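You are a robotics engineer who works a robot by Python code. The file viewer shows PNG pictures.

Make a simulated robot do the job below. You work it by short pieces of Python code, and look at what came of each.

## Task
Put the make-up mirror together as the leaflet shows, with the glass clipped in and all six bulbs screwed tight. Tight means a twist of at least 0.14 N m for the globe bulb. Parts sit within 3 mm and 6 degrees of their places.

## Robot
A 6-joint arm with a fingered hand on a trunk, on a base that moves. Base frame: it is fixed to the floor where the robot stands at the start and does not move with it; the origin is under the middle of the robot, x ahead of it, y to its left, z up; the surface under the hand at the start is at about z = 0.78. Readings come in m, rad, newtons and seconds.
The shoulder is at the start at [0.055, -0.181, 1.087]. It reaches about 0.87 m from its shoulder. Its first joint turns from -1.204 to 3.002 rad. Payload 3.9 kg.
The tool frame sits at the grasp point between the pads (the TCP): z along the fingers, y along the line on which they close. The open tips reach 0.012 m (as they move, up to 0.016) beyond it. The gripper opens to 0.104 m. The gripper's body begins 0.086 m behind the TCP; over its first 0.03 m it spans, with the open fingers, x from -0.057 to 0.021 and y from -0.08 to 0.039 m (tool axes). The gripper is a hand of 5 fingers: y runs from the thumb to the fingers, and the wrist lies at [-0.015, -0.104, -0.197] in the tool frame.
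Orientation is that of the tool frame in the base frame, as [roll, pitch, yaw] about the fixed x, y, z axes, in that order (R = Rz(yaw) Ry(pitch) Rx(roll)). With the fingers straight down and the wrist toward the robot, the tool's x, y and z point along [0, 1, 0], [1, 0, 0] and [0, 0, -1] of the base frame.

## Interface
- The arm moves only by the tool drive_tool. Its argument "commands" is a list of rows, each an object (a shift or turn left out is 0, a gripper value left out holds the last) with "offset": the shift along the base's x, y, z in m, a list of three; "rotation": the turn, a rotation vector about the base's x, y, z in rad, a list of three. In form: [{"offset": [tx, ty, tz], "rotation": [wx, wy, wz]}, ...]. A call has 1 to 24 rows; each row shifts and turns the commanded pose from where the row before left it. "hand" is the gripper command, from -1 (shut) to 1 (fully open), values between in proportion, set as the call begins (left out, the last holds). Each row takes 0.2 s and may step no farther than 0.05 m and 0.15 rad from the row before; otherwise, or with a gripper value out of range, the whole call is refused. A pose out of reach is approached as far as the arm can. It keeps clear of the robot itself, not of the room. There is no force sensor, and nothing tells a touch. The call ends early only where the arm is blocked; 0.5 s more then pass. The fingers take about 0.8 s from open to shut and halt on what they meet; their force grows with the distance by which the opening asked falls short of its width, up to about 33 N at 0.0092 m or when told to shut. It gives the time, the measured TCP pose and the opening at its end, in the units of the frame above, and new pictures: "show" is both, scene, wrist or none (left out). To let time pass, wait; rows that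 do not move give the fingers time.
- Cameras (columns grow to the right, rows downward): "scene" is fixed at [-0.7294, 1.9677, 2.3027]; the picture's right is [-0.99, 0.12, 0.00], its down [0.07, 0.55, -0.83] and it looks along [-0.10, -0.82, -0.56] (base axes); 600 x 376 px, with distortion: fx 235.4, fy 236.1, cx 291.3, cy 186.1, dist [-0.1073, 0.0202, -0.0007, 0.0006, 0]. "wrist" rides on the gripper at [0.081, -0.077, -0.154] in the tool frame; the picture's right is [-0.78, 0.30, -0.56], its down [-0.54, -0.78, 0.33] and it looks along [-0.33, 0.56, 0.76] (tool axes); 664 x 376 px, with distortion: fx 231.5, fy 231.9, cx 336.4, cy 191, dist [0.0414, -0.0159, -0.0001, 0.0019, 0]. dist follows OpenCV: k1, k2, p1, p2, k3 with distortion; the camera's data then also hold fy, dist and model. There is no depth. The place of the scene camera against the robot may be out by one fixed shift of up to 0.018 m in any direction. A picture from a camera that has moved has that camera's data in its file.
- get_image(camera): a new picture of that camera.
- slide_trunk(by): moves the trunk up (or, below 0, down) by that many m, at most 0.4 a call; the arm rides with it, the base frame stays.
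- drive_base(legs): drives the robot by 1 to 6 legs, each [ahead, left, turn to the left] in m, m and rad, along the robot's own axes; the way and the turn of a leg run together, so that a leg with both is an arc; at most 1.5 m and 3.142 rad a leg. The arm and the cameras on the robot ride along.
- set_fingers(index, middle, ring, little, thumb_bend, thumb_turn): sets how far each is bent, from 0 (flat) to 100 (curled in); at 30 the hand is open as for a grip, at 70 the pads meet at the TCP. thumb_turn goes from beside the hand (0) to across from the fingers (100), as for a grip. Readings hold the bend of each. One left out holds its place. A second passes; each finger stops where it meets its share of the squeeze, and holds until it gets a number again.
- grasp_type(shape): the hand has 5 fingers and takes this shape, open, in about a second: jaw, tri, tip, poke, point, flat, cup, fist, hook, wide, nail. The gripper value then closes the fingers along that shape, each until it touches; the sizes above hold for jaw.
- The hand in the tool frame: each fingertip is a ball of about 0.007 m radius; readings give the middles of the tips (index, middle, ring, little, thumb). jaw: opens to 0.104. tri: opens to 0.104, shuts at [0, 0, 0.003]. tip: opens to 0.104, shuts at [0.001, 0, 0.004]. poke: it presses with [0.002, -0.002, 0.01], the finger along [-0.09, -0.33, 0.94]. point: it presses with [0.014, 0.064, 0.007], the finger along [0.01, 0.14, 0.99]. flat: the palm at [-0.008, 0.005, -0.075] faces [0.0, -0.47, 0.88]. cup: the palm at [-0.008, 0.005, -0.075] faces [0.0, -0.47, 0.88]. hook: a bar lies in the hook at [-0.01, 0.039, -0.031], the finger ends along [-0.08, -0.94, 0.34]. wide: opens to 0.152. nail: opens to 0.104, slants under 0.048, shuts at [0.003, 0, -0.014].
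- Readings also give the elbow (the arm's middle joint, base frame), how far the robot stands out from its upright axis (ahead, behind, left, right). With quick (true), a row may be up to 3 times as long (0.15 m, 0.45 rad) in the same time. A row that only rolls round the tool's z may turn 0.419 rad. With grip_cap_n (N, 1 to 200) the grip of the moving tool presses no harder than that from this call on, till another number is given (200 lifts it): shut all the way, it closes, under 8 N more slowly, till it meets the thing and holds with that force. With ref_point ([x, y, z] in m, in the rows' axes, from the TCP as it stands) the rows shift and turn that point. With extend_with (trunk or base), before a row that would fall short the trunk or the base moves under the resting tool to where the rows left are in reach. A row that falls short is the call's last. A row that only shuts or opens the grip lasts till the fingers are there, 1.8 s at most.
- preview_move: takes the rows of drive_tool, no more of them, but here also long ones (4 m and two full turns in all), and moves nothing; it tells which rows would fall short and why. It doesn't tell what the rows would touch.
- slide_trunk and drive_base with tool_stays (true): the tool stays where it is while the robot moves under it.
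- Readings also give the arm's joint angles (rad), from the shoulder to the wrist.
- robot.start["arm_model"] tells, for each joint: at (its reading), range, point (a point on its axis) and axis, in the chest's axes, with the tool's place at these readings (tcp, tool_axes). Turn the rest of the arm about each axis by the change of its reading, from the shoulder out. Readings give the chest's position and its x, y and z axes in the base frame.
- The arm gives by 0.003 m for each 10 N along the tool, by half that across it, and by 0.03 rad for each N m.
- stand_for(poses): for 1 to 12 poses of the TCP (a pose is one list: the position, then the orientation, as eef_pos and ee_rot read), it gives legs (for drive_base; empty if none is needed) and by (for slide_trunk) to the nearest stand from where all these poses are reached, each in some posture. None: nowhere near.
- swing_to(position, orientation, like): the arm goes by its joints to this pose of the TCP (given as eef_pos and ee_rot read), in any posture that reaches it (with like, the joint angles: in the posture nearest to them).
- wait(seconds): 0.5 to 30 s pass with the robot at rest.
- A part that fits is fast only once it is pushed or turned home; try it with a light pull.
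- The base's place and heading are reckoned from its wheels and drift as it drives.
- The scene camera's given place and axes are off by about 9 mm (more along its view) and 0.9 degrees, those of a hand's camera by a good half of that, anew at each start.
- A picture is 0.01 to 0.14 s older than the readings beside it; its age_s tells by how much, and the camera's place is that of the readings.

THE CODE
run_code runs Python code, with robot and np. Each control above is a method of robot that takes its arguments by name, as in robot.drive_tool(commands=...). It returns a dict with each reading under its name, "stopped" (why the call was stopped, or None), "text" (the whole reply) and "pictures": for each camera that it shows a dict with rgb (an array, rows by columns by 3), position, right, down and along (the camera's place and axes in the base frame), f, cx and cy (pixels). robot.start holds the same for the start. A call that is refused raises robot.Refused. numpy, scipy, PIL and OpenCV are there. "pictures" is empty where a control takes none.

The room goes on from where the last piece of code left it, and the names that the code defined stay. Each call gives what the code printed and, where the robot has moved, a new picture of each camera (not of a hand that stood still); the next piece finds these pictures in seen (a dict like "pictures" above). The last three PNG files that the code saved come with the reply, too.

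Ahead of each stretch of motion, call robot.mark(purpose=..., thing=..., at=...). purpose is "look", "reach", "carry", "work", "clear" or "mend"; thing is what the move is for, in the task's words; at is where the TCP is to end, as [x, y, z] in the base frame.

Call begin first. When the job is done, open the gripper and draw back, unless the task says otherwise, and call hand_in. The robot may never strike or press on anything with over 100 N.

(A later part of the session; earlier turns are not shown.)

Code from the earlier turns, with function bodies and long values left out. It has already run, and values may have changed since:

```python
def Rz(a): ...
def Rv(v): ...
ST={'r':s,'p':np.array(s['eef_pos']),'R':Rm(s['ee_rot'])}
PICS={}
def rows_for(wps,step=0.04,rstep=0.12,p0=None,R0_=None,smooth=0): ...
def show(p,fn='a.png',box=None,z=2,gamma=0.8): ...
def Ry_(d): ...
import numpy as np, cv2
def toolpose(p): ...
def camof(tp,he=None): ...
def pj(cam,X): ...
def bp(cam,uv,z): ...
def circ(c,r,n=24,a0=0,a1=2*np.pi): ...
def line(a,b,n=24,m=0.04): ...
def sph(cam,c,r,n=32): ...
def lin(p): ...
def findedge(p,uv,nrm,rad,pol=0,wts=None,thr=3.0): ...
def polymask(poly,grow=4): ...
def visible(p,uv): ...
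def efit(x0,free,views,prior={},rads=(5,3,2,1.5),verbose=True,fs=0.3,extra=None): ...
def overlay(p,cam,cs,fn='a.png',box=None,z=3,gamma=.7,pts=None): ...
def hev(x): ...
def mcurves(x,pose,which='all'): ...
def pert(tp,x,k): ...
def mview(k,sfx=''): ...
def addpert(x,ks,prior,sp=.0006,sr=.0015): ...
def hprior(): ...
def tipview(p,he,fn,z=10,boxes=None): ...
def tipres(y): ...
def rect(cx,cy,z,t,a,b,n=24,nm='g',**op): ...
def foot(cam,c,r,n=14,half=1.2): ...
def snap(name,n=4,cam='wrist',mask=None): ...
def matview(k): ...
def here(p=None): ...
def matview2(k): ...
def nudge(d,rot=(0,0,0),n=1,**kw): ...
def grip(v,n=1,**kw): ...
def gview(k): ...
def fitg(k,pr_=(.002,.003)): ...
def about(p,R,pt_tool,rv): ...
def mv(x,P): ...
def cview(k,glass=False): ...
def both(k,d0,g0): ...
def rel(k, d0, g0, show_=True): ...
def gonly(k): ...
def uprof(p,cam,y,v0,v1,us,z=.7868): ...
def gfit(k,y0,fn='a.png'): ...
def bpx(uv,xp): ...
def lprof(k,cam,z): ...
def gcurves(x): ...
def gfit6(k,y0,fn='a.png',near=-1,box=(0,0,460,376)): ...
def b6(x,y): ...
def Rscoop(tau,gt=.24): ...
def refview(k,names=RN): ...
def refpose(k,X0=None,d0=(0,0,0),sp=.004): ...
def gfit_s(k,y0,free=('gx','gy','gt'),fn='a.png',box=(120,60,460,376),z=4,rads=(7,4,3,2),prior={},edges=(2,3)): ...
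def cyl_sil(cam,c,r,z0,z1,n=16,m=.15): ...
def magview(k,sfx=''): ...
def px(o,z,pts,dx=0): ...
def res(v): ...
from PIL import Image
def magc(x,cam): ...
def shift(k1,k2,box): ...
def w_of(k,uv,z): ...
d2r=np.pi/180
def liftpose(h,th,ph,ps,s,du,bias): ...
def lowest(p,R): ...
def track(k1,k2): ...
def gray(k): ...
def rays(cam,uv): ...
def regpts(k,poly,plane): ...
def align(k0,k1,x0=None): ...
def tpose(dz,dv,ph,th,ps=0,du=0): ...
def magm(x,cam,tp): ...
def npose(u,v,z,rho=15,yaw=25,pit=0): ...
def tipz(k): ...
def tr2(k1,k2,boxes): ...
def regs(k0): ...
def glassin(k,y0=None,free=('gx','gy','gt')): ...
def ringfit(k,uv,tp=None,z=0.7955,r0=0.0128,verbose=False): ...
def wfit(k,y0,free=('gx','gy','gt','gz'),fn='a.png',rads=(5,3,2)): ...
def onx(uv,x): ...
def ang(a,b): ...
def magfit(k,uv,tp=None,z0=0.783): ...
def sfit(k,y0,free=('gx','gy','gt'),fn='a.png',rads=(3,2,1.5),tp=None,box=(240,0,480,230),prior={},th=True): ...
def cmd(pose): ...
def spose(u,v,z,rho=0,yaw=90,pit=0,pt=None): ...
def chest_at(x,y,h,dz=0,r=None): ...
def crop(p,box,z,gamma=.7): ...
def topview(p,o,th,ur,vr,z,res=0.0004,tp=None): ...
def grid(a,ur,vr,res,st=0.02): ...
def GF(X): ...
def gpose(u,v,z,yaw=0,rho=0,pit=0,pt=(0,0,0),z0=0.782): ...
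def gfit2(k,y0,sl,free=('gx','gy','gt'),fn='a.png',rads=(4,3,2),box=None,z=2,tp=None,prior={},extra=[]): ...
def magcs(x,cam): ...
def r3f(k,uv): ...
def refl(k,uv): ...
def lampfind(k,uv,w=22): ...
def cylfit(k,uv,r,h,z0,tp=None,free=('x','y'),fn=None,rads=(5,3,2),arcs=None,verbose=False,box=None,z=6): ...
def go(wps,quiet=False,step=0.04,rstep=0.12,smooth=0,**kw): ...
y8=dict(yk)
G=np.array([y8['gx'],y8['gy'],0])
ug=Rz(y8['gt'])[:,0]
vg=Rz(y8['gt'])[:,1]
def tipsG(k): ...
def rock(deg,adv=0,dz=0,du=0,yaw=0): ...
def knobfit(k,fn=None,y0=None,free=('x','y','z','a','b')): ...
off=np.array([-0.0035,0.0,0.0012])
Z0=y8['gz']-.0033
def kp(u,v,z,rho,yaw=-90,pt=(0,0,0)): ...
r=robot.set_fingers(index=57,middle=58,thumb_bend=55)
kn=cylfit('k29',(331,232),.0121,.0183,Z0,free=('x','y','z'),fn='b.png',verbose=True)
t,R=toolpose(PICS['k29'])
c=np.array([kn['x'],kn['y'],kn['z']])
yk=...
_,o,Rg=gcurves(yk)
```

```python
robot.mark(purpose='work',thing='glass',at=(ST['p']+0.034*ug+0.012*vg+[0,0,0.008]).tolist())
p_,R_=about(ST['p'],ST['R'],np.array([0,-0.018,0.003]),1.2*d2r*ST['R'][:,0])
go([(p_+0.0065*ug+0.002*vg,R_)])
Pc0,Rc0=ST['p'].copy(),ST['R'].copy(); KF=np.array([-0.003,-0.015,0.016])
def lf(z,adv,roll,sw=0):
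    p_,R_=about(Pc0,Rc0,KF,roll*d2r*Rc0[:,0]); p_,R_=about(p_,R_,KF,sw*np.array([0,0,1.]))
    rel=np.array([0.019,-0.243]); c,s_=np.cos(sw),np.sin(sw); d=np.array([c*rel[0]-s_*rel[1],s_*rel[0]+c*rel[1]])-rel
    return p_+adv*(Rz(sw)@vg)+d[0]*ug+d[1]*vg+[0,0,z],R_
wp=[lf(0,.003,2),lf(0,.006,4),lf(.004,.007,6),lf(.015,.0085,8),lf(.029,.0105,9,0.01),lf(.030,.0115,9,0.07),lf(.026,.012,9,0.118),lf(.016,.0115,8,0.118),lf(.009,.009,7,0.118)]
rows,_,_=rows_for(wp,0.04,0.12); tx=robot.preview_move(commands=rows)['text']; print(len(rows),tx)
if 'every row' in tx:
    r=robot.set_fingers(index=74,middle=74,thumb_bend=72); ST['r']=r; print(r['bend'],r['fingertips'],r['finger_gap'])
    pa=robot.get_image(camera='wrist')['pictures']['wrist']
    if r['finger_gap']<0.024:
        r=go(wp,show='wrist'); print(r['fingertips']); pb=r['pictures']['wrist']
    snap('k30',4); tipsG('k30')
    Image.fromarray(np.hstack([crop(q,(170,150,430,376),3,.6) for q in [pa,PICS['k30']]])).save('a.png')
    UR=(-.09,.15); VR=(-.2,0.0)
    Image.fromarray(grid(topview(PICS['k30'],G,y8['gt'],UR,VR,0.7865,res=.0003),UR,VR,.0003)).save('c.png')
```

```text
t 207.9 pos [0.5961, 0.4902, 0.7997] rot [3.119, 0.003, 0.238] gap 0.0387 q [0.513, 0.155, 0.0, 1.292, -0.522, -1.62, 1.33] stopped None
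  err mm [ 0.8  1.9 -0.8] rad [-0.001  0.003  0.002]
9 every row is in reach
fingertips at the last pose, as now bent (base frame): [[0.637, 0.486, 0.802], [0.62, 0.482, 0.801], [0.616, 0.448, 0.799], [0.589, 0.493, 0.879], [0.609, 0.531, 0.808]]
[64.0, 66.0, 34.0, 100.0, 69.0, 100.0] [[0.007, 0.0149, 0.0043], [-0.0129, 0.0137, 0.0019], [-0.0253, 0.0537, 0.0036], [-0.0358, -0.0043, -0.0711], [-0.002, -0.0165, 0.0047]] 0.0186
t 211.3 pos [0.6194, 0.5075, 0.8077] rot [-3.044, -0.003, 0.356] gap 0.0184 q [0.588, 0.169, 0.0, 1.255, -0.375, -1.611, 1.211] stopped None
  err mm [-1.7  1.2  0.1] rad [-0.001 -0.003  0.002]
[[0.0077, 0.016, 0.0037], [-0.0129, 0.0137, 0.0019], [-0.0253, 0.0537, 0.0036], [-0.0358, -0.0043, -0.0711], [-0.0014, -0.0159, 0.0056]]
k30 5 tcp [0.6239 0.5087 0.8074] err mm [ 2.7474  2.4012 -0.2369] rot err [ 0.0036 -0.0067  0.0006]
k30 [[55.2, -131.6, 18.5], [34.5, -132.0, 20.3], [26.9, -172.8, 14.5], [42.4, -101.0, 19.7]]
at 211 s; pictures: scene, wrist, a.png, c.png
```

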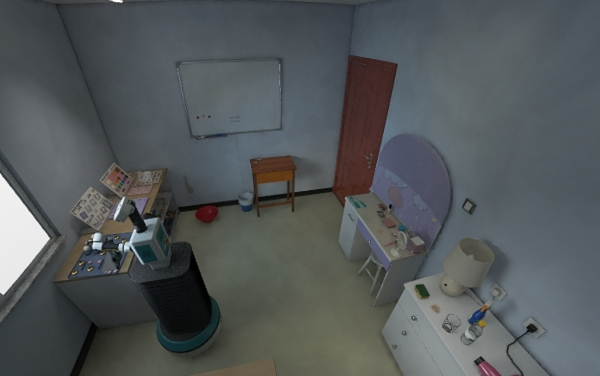

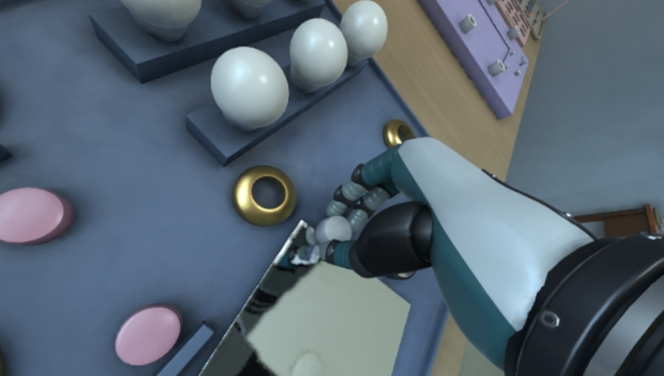

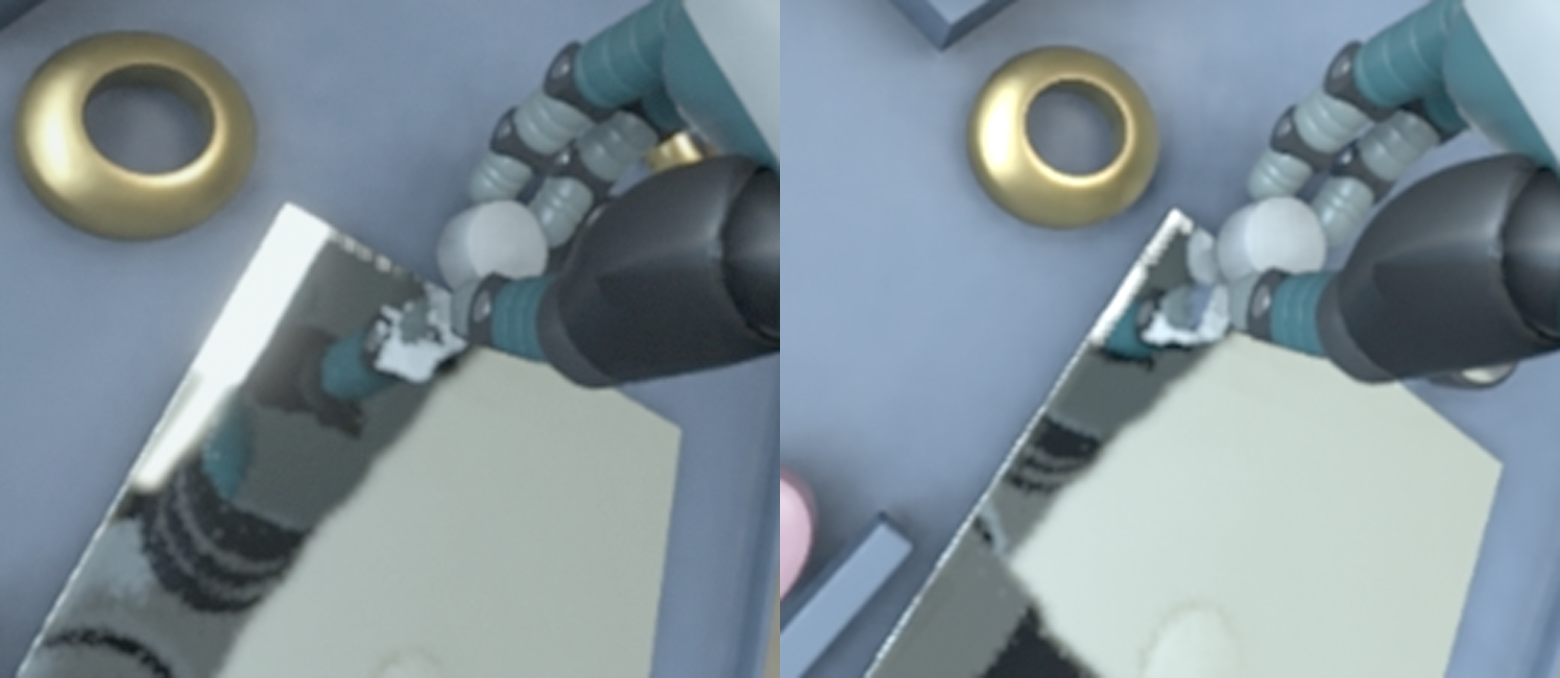

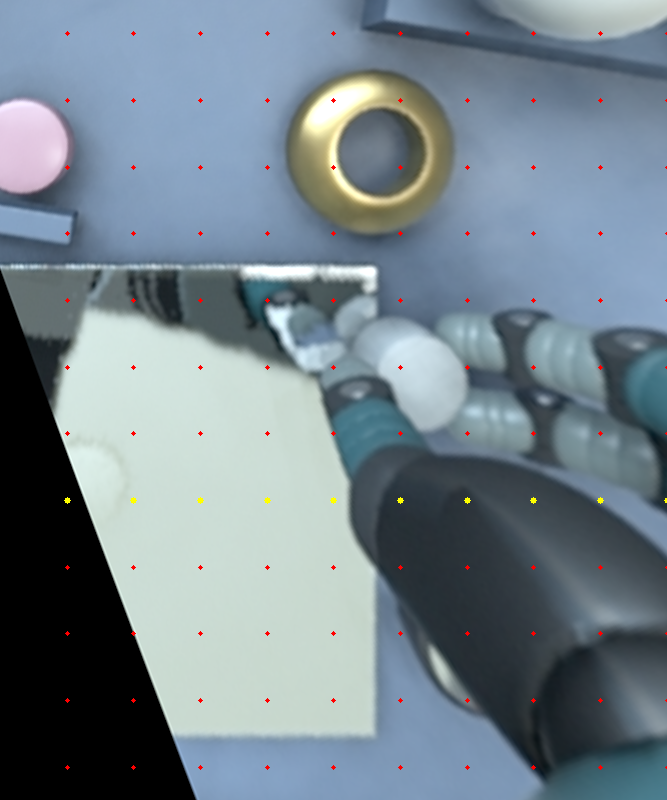

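```python
robot.mark(purpose='mend',thing='dimmer knob',at=kp(0.055,-0.18,0.016,0,-85)[0].tolist())
r=go([kp(0.052,-0.165,0.024,-3,-85),kp(0.055,-0.18,0.0155,-1,-85)],step=0.03)
r=robot.set_fingers(index=56,middle=57,thumb_bend=54); ST['r']=r
snap('k31',2)
r=nudge([0,0,0.04],n=1)
r=robot.grasp_type(shape='wide'); ST['r']=r
pw,Rw=gpose(0,-0.042,0.035,0,z0=Z0)
robot.mark(purpose='reach',thing='glass',at=gpose(0,-0.042,0.0,0,z0=Z0)[0].tolist())
r=go([gpose(0.02,-0.10,0.055,-40,z0=Z0),(pw,Rw)],rstep=0.14,hand=0.92); print(r['fingertips'])
p=snap('m2',5); show(p,'b.png',z=2,gamma=.65)
yk=wfit('m2',y8)
```

```text
t 212.2 pos [0.6446, 0.4538, 0.8029] rot [-3.121, -0.001, 0.319] gap 0.0183 q [0.663, 0.237, 0.0, 1.052, -0.4, -1.471, 1.253] stopped None
  err mm [0.4 4.1 2.5] rad [ 0.003  0.    -0.004]
k31 3 tcp [0.6471 0.4535 0.7998] err mm [ 2.9863  3.8423 -0.5611] rot err [ 0.0057 -0.0029 -0.0064]
t 214.0 pos [0.6449, 0.4531, 0.8399] rot [-3.123, -0.001, 0.319] gap 0.0401 q [0.689, 0.251, 0.0, 1.134, -0.389, -1.566, 1.203] stopped None
t 217.5 pos [0.5637, 0.5721, 0.8197] rot [3.142, -0.006, 1.807] gap 0.1455 q [0.202, 0.398, 0.0, 1.878, 0.429, -1.356, 0.012] stopped None
  err mm [1.7 1.1 1. ] rad [0.006 0.002 0.001]
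[[0.0066, 0.0795, -0.012], [-0.0113, 0.0802, -0.0114], [-0.0271, 0.0817, -0.0144], [-0.0448, 0.0763, -0.0348], [0.0008, -0.0811, -0.0118]]
m2 6 tcp [0.5635 0.5733 0.819 ] err mm [1.5416 2.2421 0.2649] rot err [0.0068 0.0021 0.0005]
n 157 med|r| 0.137 rms 0.511
  gx=548.48(0.08) gy=613.28(0.09) gt=234.34(1.02) gz=787.14(0.16)
[[84.8, -35.7, 43.8], [85.5, -53.6, 43.1], [87.1, -69.5, 46.0], [-75.8, -41.8, 43.7]]
at 218 s; pictures: scene, wrist, b.png, a.png
```

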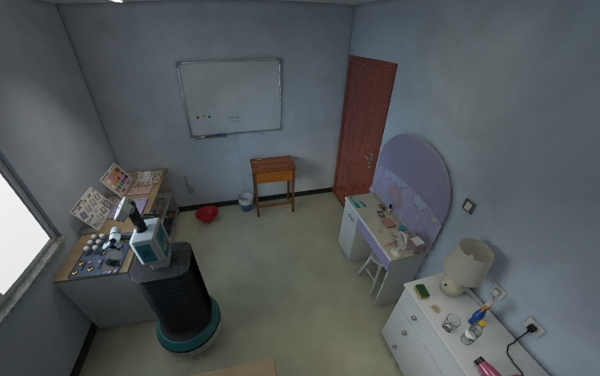

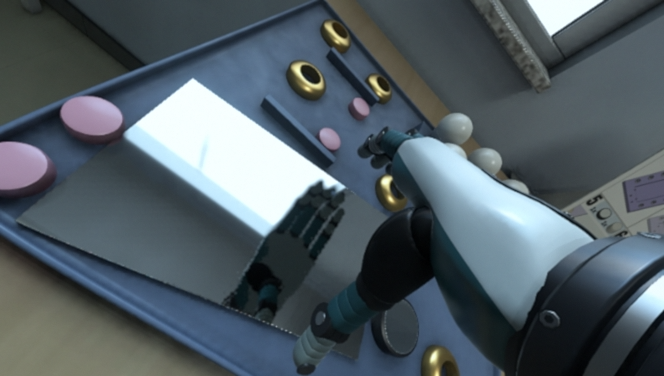

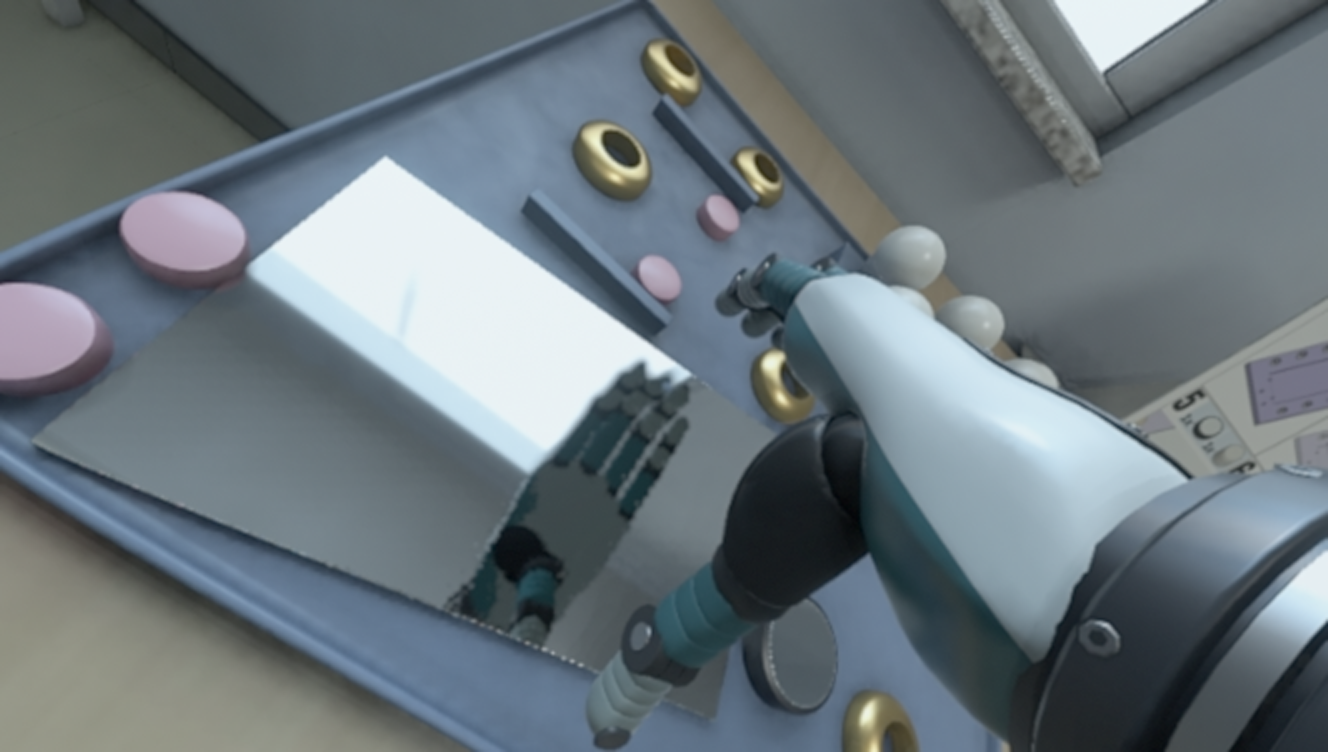

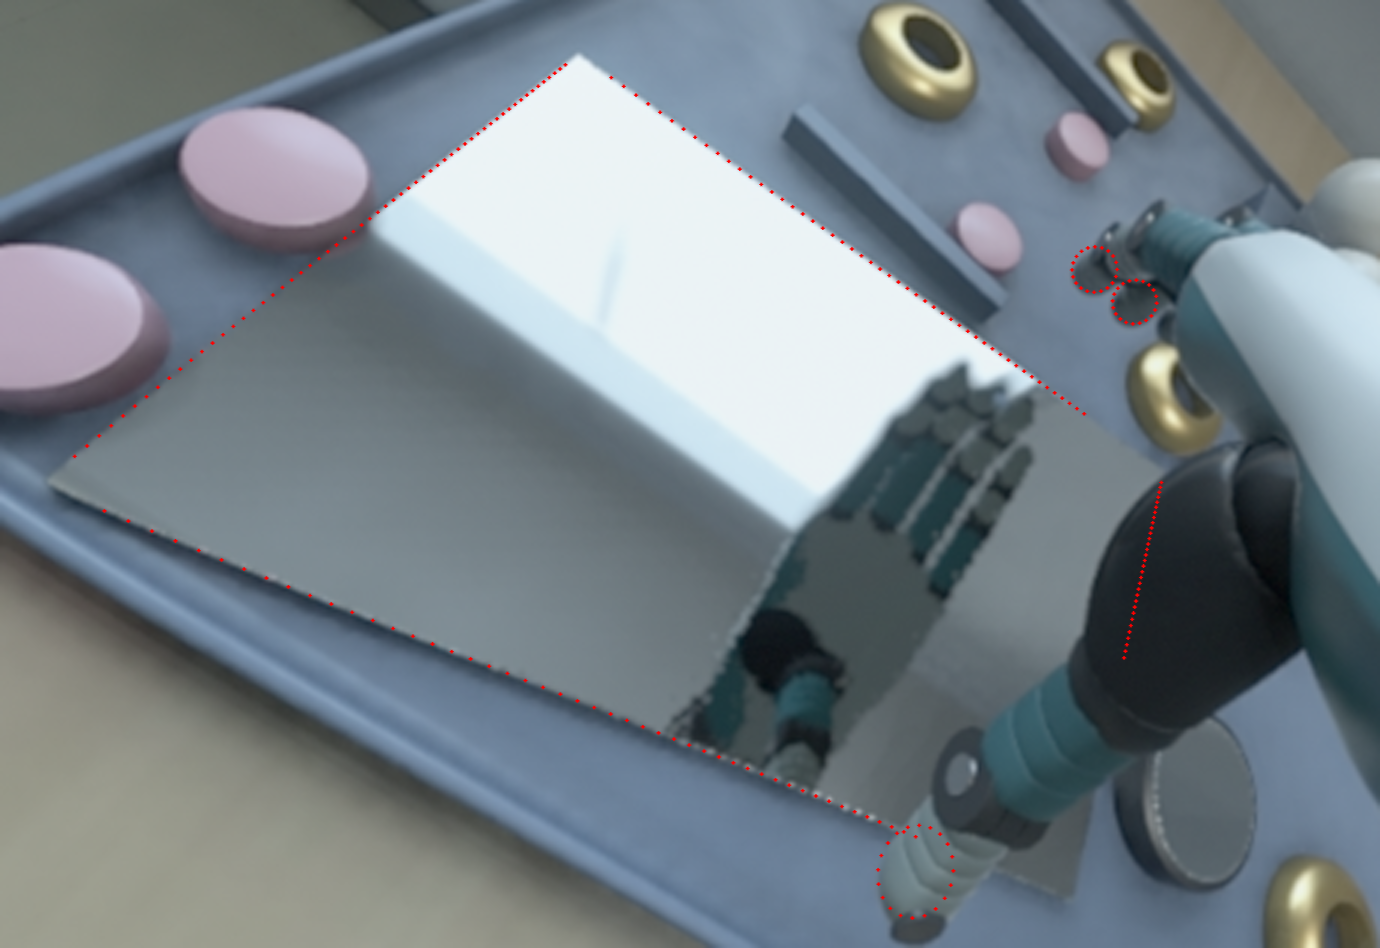

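```python
y8=dict(yk); G=np.array([y8['gx'],y8['gy'],0]); ug=Rz(y8['gt'])[:,0]; vg=Rz(y8['gt'])[:,1]; Z0=y8['gz']-.0033
t,R=toolpose(PICS['m2']); off=ST['p']-t
pw,Rw=gpose(0.0,-0.044,0.0,0,0,-3.5,z0=Z0); pw=pw+off; pw[2]=0.7845
r=go([(pw+[0,0,0.012],Rw),(pw,Rw)],step=0.025)
r=nudge([0,0,-0.001],n=2,hand=0.825,grip_cap_n=10); print(r['fingertips'],r['finger_gap'])
snap('m3',4); yk=wfit('m3',y8,free=('gx','gy','gt'))
```

```text
t 219.1 pos [0.5588, 0.5699, 0.7865] rot [-3.137, 0.062, 1.809] gap 0.1455 q [0.162, 0.332, 0.0, 1.826, 0.316, -1.278, -0.051] stopped None
  err mm [1.6 1.7 2. ] rad [-0.002  0.004  0.004]
t 221.4 pos [0.5581, 0.5698, 0.7847] rot [-3.139, 0.062, 1.809] gap 0.1397 q [0.159, 0.333, 0.0, 1.826, 0.319, -1.272, -0.051] stopped None
[[0.0067, 0.0756, -0.0093], [-0.0111, 0.0773, -0.0078], [-0.0273, 0.0768, -0.0111], [-0.0441, 0.0717, -0.0305], [-0.0004, -0.0774, -0.0087]] 0.1397
m3 5 tcp [0.5584 0.5711 0.7838] err mm [1.2157 2.8864 0.2807] rot err [0.0047 0.0051 0.0023]
n 149 med|r| 0.124 rms 0.552
  gx=548.84(0.07) gy=614.21(0.04) gt=235.15(0.89)
[[74.9, -36.8, 5.3], [76.6, -54.7, 4.8], [76.1, -70.7, 8.9], [-78.1, -44.2, 5.6]]
at 221 s; pictures: scene, wrist, a.png
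```

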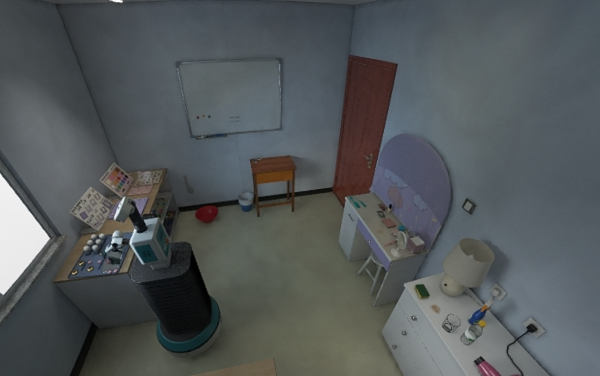

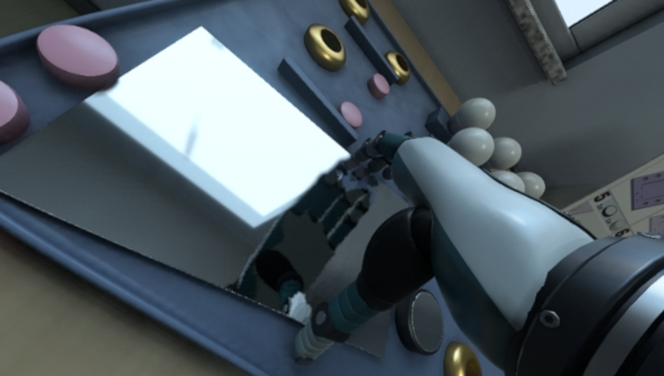

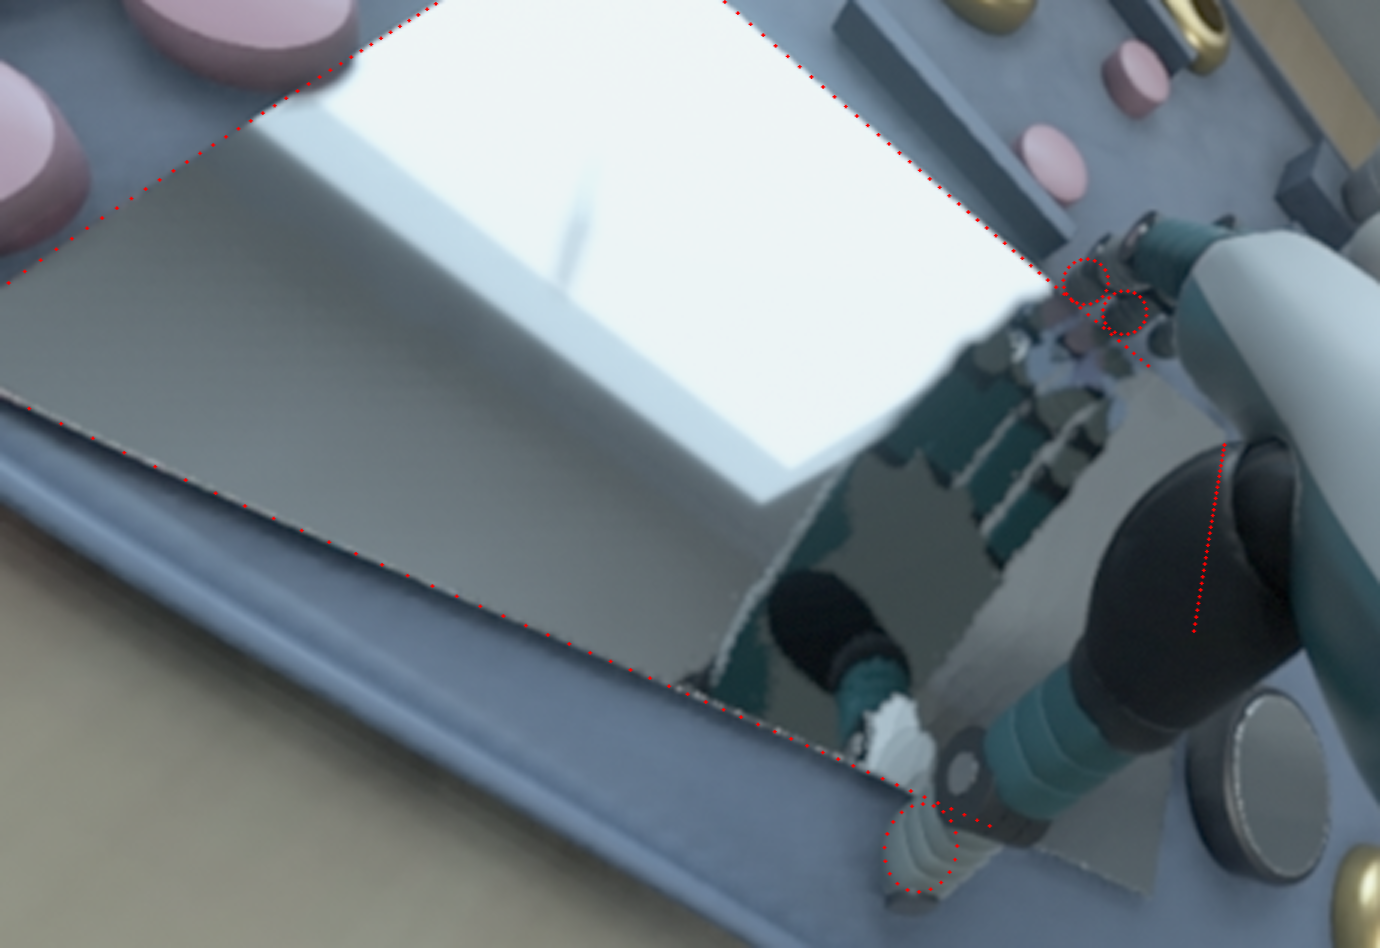

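```python
robot.mark(purpose='work',thing='glass',at=(ST['p']+0.05*ug+[0,0,0.01]).tolist())
p_,R_=about(ST['p'],ST['R'],np.array([-0.011,0.0,-0.002]),7.5*d2r*ST['R'][:,1])
r=go([(p_+0.001*ug+[0,0,0.0003],R_)],rstep=0.07)
Pc0,Rc0=ST['p'].copy(),ST['R'].copy()
TT=np.array([0,-0.076,-0.0085])
def wl(ct,cf,du=0,dv=0):
    a=np.arcsin((cf-ct)/0.152); p_,R_=about(Pc0,Rc0,TT,-a*vg)
    return p_+[0,0,ct-0.0012]+du*ug+dv*vg,R_
pz,Rz_=wl(0,0.02); print('check',(pz+Rz_@np.array([0,.076,-.0085]))-(Pc0+Rc0@np.array([0,.076,-.0085])))
snap('m4',3); yk=wfit('m4',y8,free=('gx','gy','gt'),fn=None)
r=go([wl(-0.003,-0.003),wl(-0.012,-0.012),wl(-0.024,-0.023)],hand=0.76,grip_cap_n=18); print(r['fingertips'],r['finger_gap'])
snap('m5',3); yk=wfit('m5',y8,free=('gx','gy','gt'))
```

```text
t 222.3 pos [0.5584, 0.569, 0.7848] rot [3.141, -0.068, 1.808] gap 0.1397 q [0.159, 0.421, 0.0, 1.81, 0.508, -1.246, 0.007] stopped None
  err mm [ 0.3  0.3 -0.4] rad [-0.002 -0.001  0.003]
check [-0.0013 -0.0003  0.0188]
m4 4 tcp [0.5587 0.5715 0.7849] err mm [ 0.6271  2.8039 -0.3431] rot err [0.003  0.0008 0.0011]
n 161 med|r| 0.183 rms 0.571
  gx=548.52(0.06) gy=614.42(0.05) gt=234.04(0.81)
[[75.5, -38.0, 7.5], [77.3, -55.6, 4.7], [76.8, -72.0, 6.8], [-77.4, -45.2, 6.4]]
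t 223.2 pos [0.5617, 0.5691, 0.7811] rot [3.117, -0.057, 1.807] gap 0.1368 q [0.164, 0.412, 0.0, 1.772, 0.499, -1.203, -0.014] stopped None
  err mm [ 3.6  0.4 20.6] rad [-0.008 -0.02   0.   ]
[[0.0059, 0.0731, -0.0059], [-0.0101, 0.0745, -0.008], [-0.0271, 0.0734, -0.008], [-0.0427, 0.0676, -0.0258], [0.0013, -0.0759, -0.0079]] 0.1368
m5 4 tcp [0.5623 0.5686 0.7808] err mm [ 4.1686 -0.1638 20.2189] rot err [-0.0049 -0.0181 -0.0014]
n 154 med|r| 0.222 rms 0.581
  gx=549.37(0.06) gy=611.51(0.04) gt=233.21(0.84)
[[75.6, -39.2, 1.6], [77.0, -55.3, 2.7], [75.9, -72.3, 1.7], [-73.4, -43.9, -0.2]]
at 223 s; pictures: scene, wrist, a.png
```

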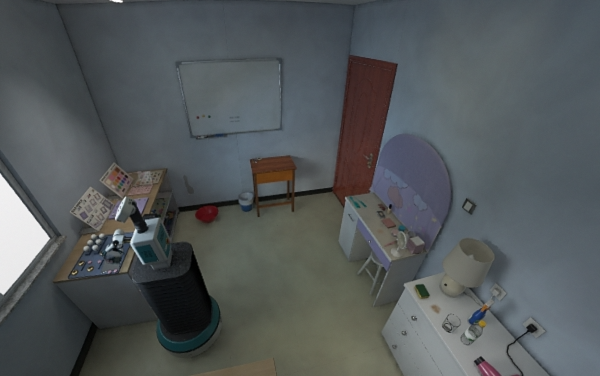

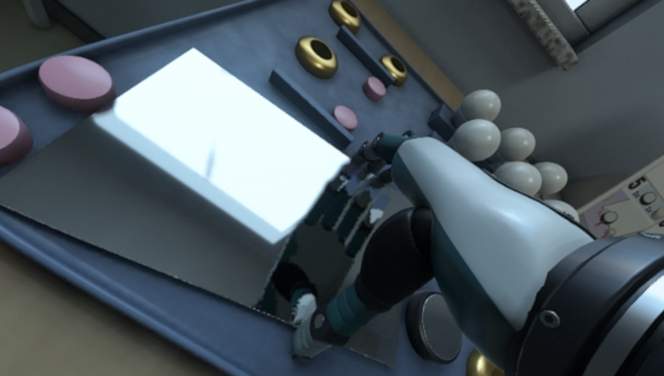

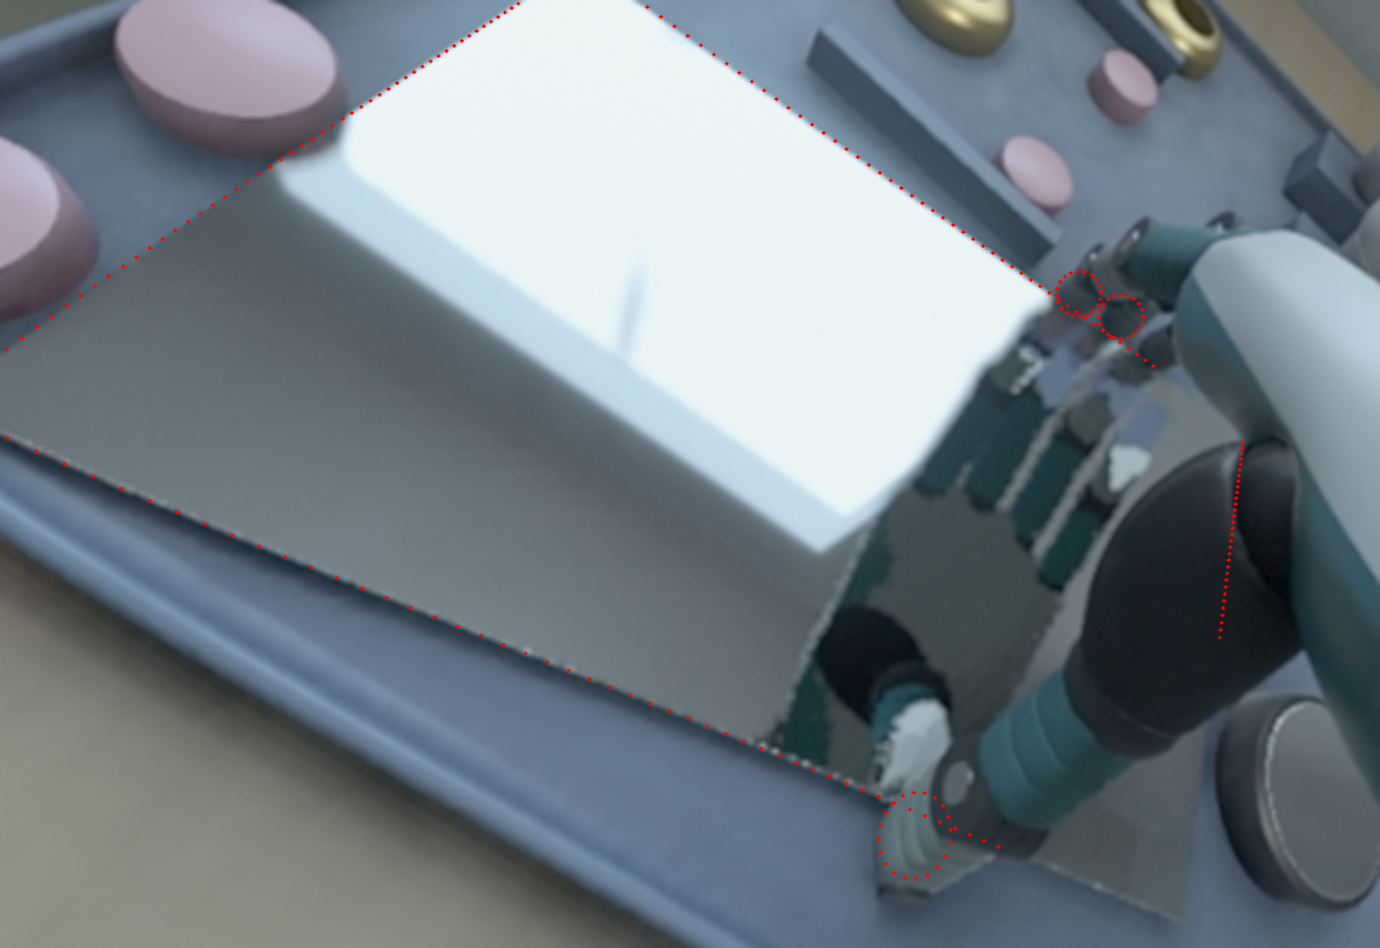

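```python
r=robot.drive_tool(commands=[{}]*3,hand=0.6,grip_cap_n=18); ST['r']=r; print(r['time'],r['finger_gap'],r['fingertips'])
r=go([wl(-0.020,-0.011),wl(-0.016,0.005),wl(-0.014,0.019)],step=0.05,rstep=0.15,show='wrist'); pa=dict(r['pictures']['wrist']); pa['r']=r; PICS['m6']=pa; print(r['fingertips'])
if r['finger_gap']>0.129:
    r=go([wl(-0.002,0.025,0.003),wl(0.002,0.026,0.028),wl(0.002,0.024,0.052),wl(0.001,0.015,0.054)],step=0.05,rstep=0.15,show='wrist'); pb=dict(r['pictures']['wrist']); pb['r']=r; PICS['m7']=pb; print(r['fingertips'])
    show(pb,'b.png',z=2,gamma=.65)
show(pa,'a.png',z=2,gamma=.65)
```

```text
224.0 0.1368 [[0.0073, 0.0732, -0.0063], [-0.0105, 0.0759, -0.0079], [-0.0271, 0.0734, -0.008], [-0.0431, 0.0655, -0.0252], [0.0016, -0.0771, -0.008]]
t 225.1 pos [0.5575, 0.5686, 0.798] rot [2.954, -0.064, 1.818] gap 0.132 q [0.028, 0.485, 0.0, 1.892, 0.531, -0.997, 0.049] stopped None
  err mm [-0.6 -0.1 11.3] rad [-0.012  0.03  -0.   ]
[[0.0061, 0.0688, -0.0039], [-0.0111, 0.0712, -0.0045], [-0.0269, 0.0717, -0.007], [-0.0427, 0.0653, -0.0252], [-0.0004, -0.0736, -0.0069]]
t 226.8 pos [0.6119, 0.58, 0.7935] rot [3.059, -0.07, 1.814] gap 0.1221 q [0.295, 0.353, 0.0, 1.656, 0.483, -1.173, -0.07] stopped None
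  err mm [ 0.9 -1.4  1.4] rad [-0.002  0.01   0.003]
[[0.0062, 0.0665, -0.0026], [-0.011, 0.0673, -0.001], [-0.0273, 0.0687, -0.0046], [-0.0436, 0.0664, -0.0249], [0.0035, -0.0707, -0.004]]
at 227 s; pictures: scene, wrist, b.png, a.png
```

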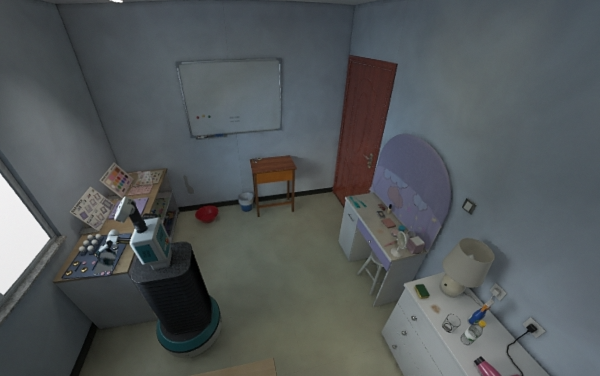

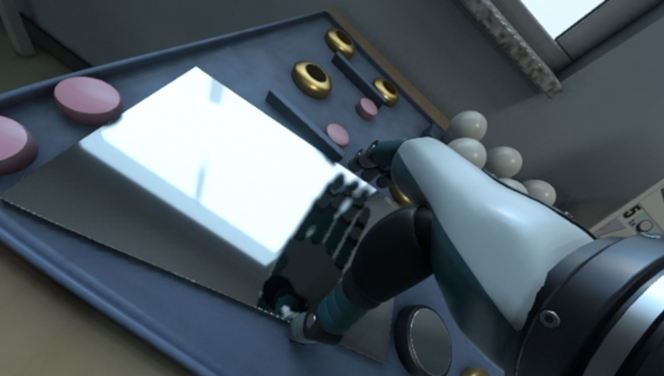

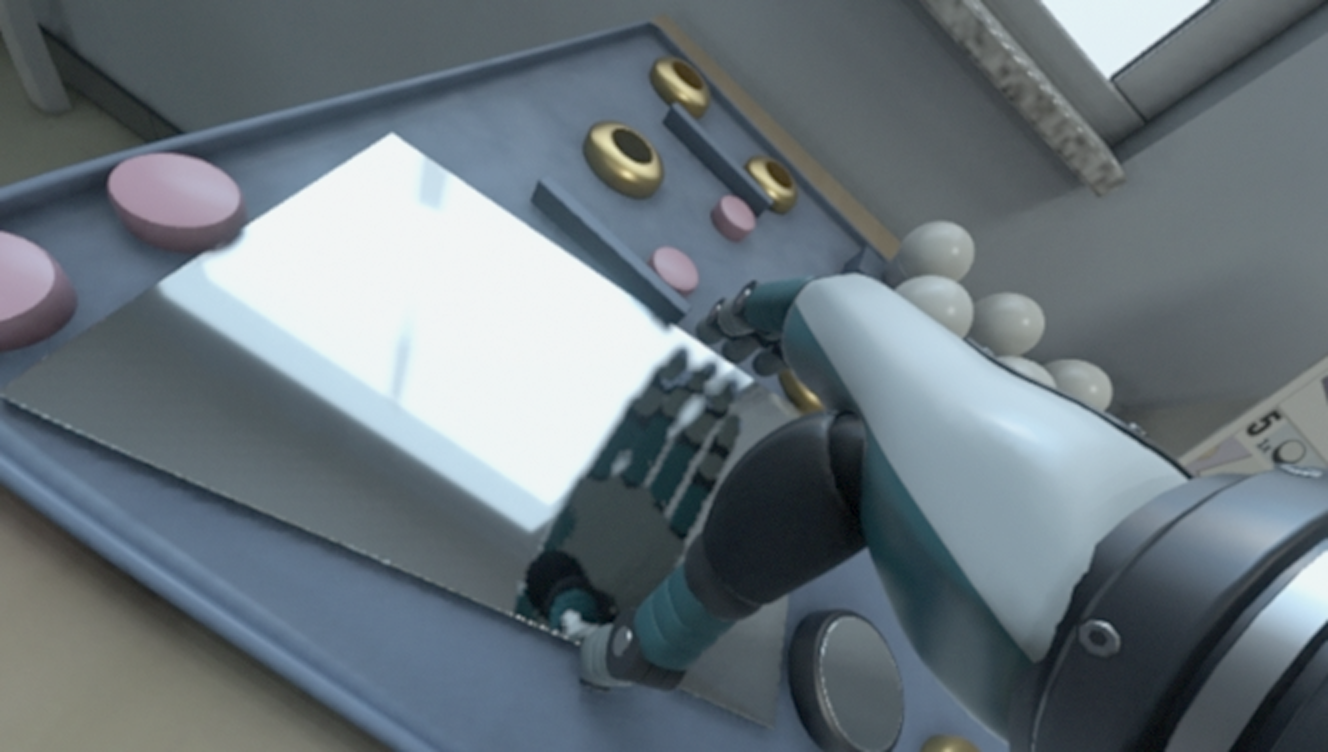

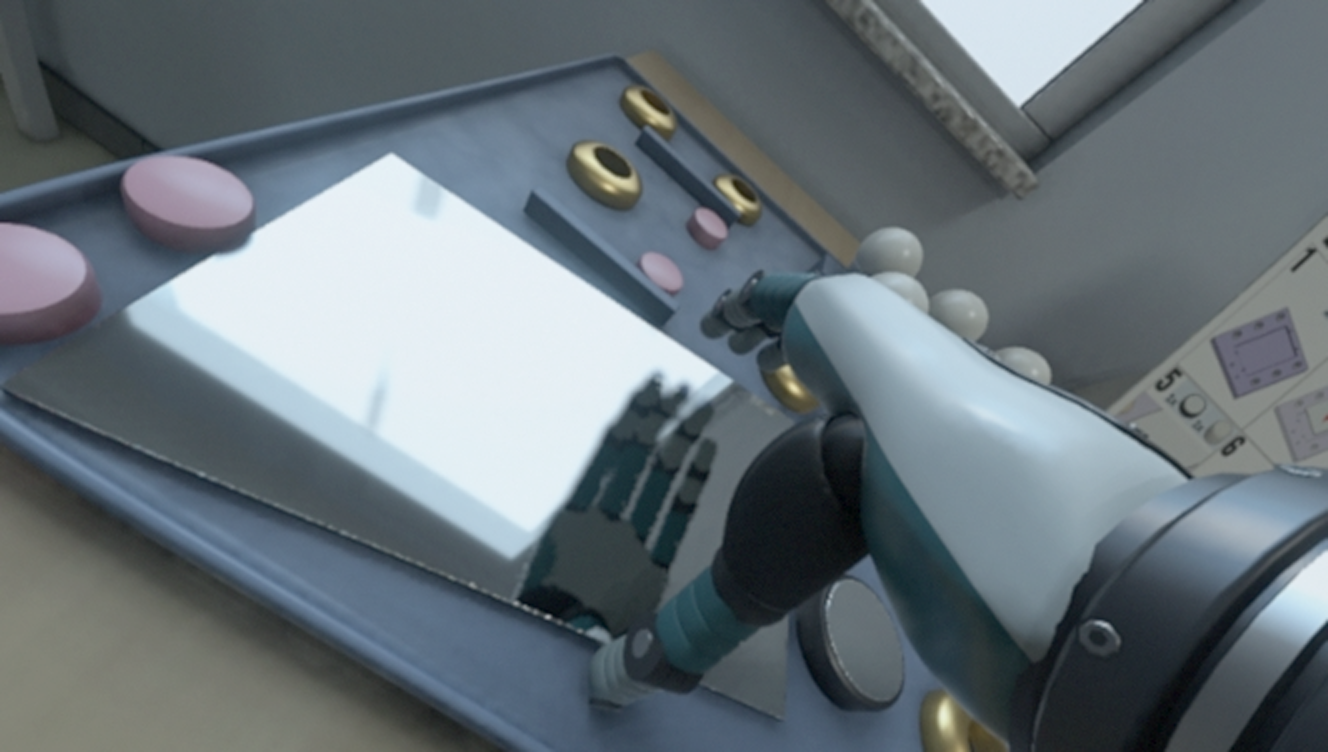

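```python
p=snap('m8',5)
yy=dict(y8); yy['gx']+=0.05*ug[0]; yy['gy']+=0.05*ug[1]; yy['gt']+=0.05
yk=wfit('m8',yy,free=('gx','gy','gt'),rads=(12,8,5,3,2))
UR=(-.14,.3); VR=(-.2,0.17)
Image.fromarray(grid(topview(p,(yk['gx'],yk['gy']),yk['gt'],UR,VR,0.787,res=.0004),UR,VR,.0004)).save('c.png')
print(np.array([yk['gx'],yk['gy'],0])-G,yk['gt']-y8['gt'])
```

```text
m8 6 tcp [0.6117 0.5833 0.7937] err mm [0.6531 1.9124 1.6278] rot err [0.003  0.0132 0.0033]
n 143 med|r| 0.113 rms 0.24
  gx=600.44(0.06) gy=627.33(0.05) gt=226.60(0.86)
[[67.0, -38.8, 14.9], [68.2, -55.8, 12.1], [69.6, -72.3, 14.6], [-69.8, -43.0, 5.2]]
[0.052  0.0141 0.    ] -0.007739864754867931
at 227 s; pictures: a.png, c.png
```

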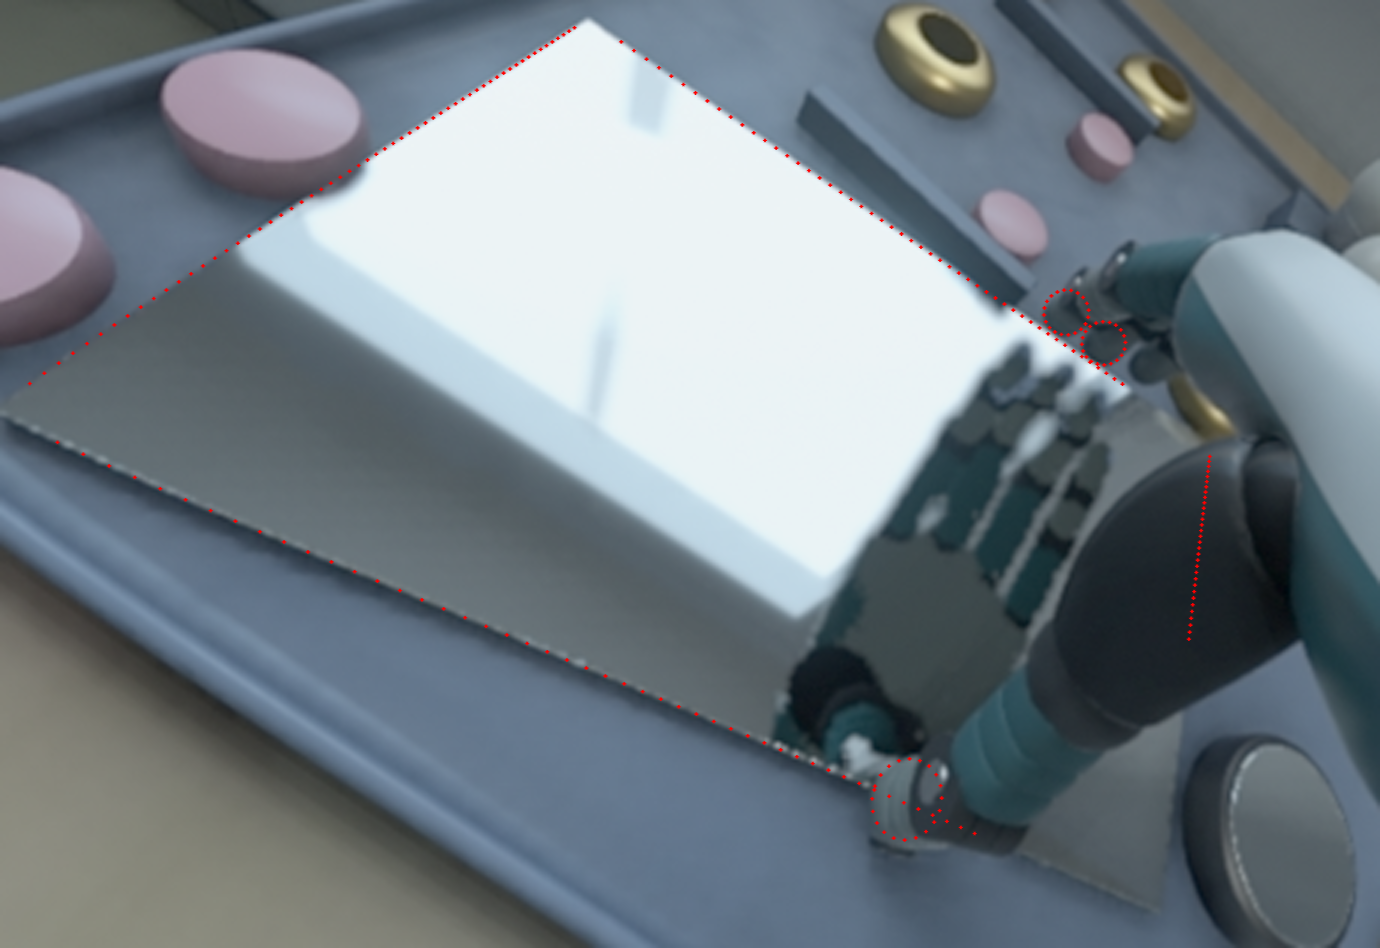

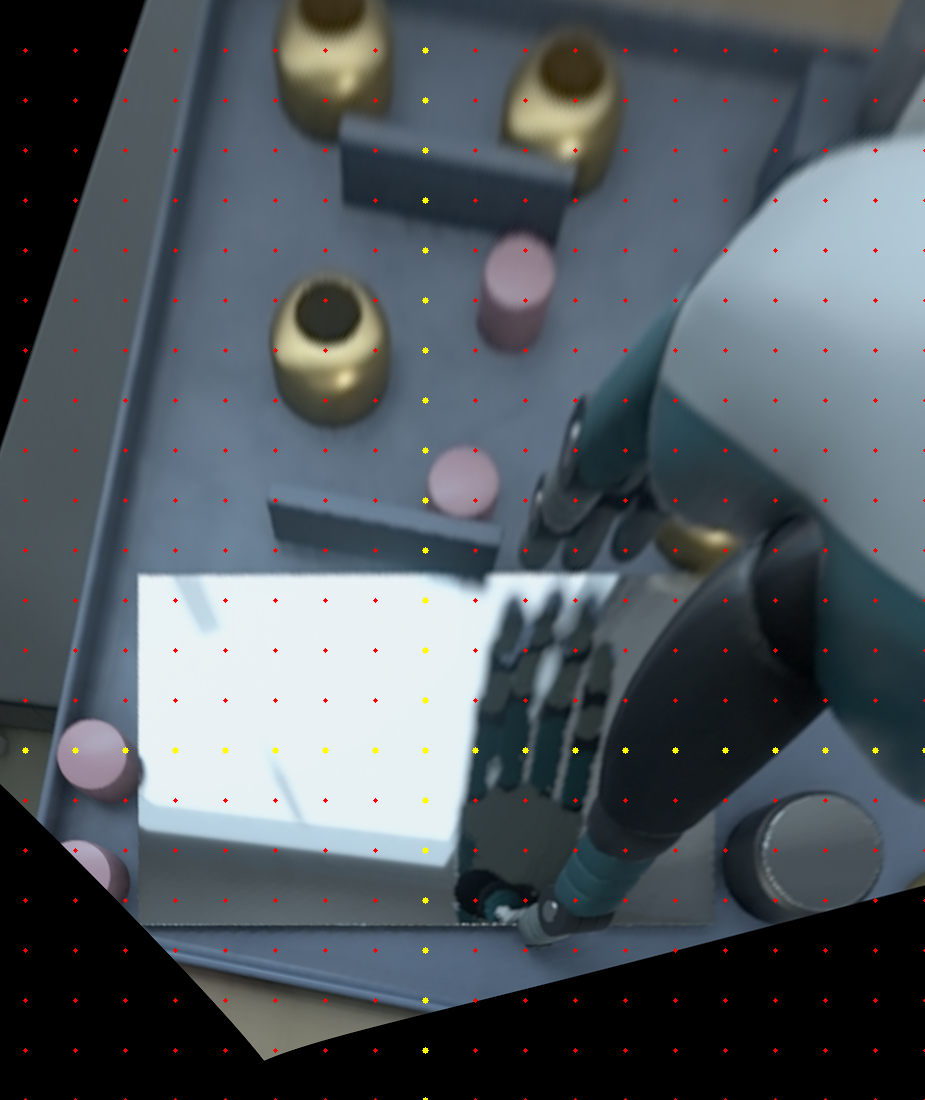

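```python
y8=dict(yk); G=np.array([y8['gx'],y8['gy'],0]); ug=Rz(y8['gt'])[:,0]; vg=Rz(y8['gt'])[:,1]; Z0=y8['gz']-.0033
robot.mark(purpose='mend',thing='glass',at=gpose(0,-0.046,0.0,0,z0=Z0)[0].tolist())
pw,Rw=gpose(0.0,-0.046,0.0,0,0,4.0,z0=Z0); pw=pw+np.array([-0.0006,-0.0022,0]); pw[2]=0.7852
r=go([(pw+[0,0,0.008],Rw),(pw+[0,0,0.008],Rw),(pw+[0,0,0.002],Rw)],hand=0.91,grip_cap_n=20)
r=go([(pw,Rw),(pw,Rw)],hand=0.825); print(r['fingertips'],r['finger_gap'])
snap('m9',4); yk=wfit('m9',y8,free=('gx','gy','gt'))
```

```text
t 228.0 pos [0.6111, 0.5799, 0.7855] rot [3.141, -0.07, 1.8] gap 0.1457 q [0.34, 0.33, 0.0, 1.607, 0.45, -1.253, -0.072] stopped None
  err mm [ 0.9 -0.4 -1.7] rad [ 0.    -0.001  0.003]
t 228.9 pos [0.6107, 0.5802, 0.7871] rot [3.137, -0.068, 1.8] gap 0.14 q [0.339, 0.328, 0.0, 1.606, 0.447, -1.25, -0.073] stopped None
  err mm [ 0.5 -0.1  1.9] rad [-0.001 -0.005  0.002]
[[0.006, 0.074, -0.0078], [-0.0113, 0.0758, -0.0071], [-0.0273, 0.0759, -0.0104], [-0.044, 0.0719, -0.0319], [-0.0003, -0.0754, -0.0085]] 0.14
m9 5 tcp [0.6097 0.5827 0.7843] err mm [-0.4632  2.4257 -0.9248] rot err [0.0037 0.0017 0.0001]
n 163 med|r| 0.212 rms 0.687
  gx=599.40(0.06) gy=626.73(0.04) gt=224.91(0.80)
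[[74.2, -39.6, 5.3], [76.1, -56.8, 3.3], [76.2, -73.0, 5.4], [-75.2, -46.2, 5.7]]
at 229 s; pictures: scene, wrist, a.png
```

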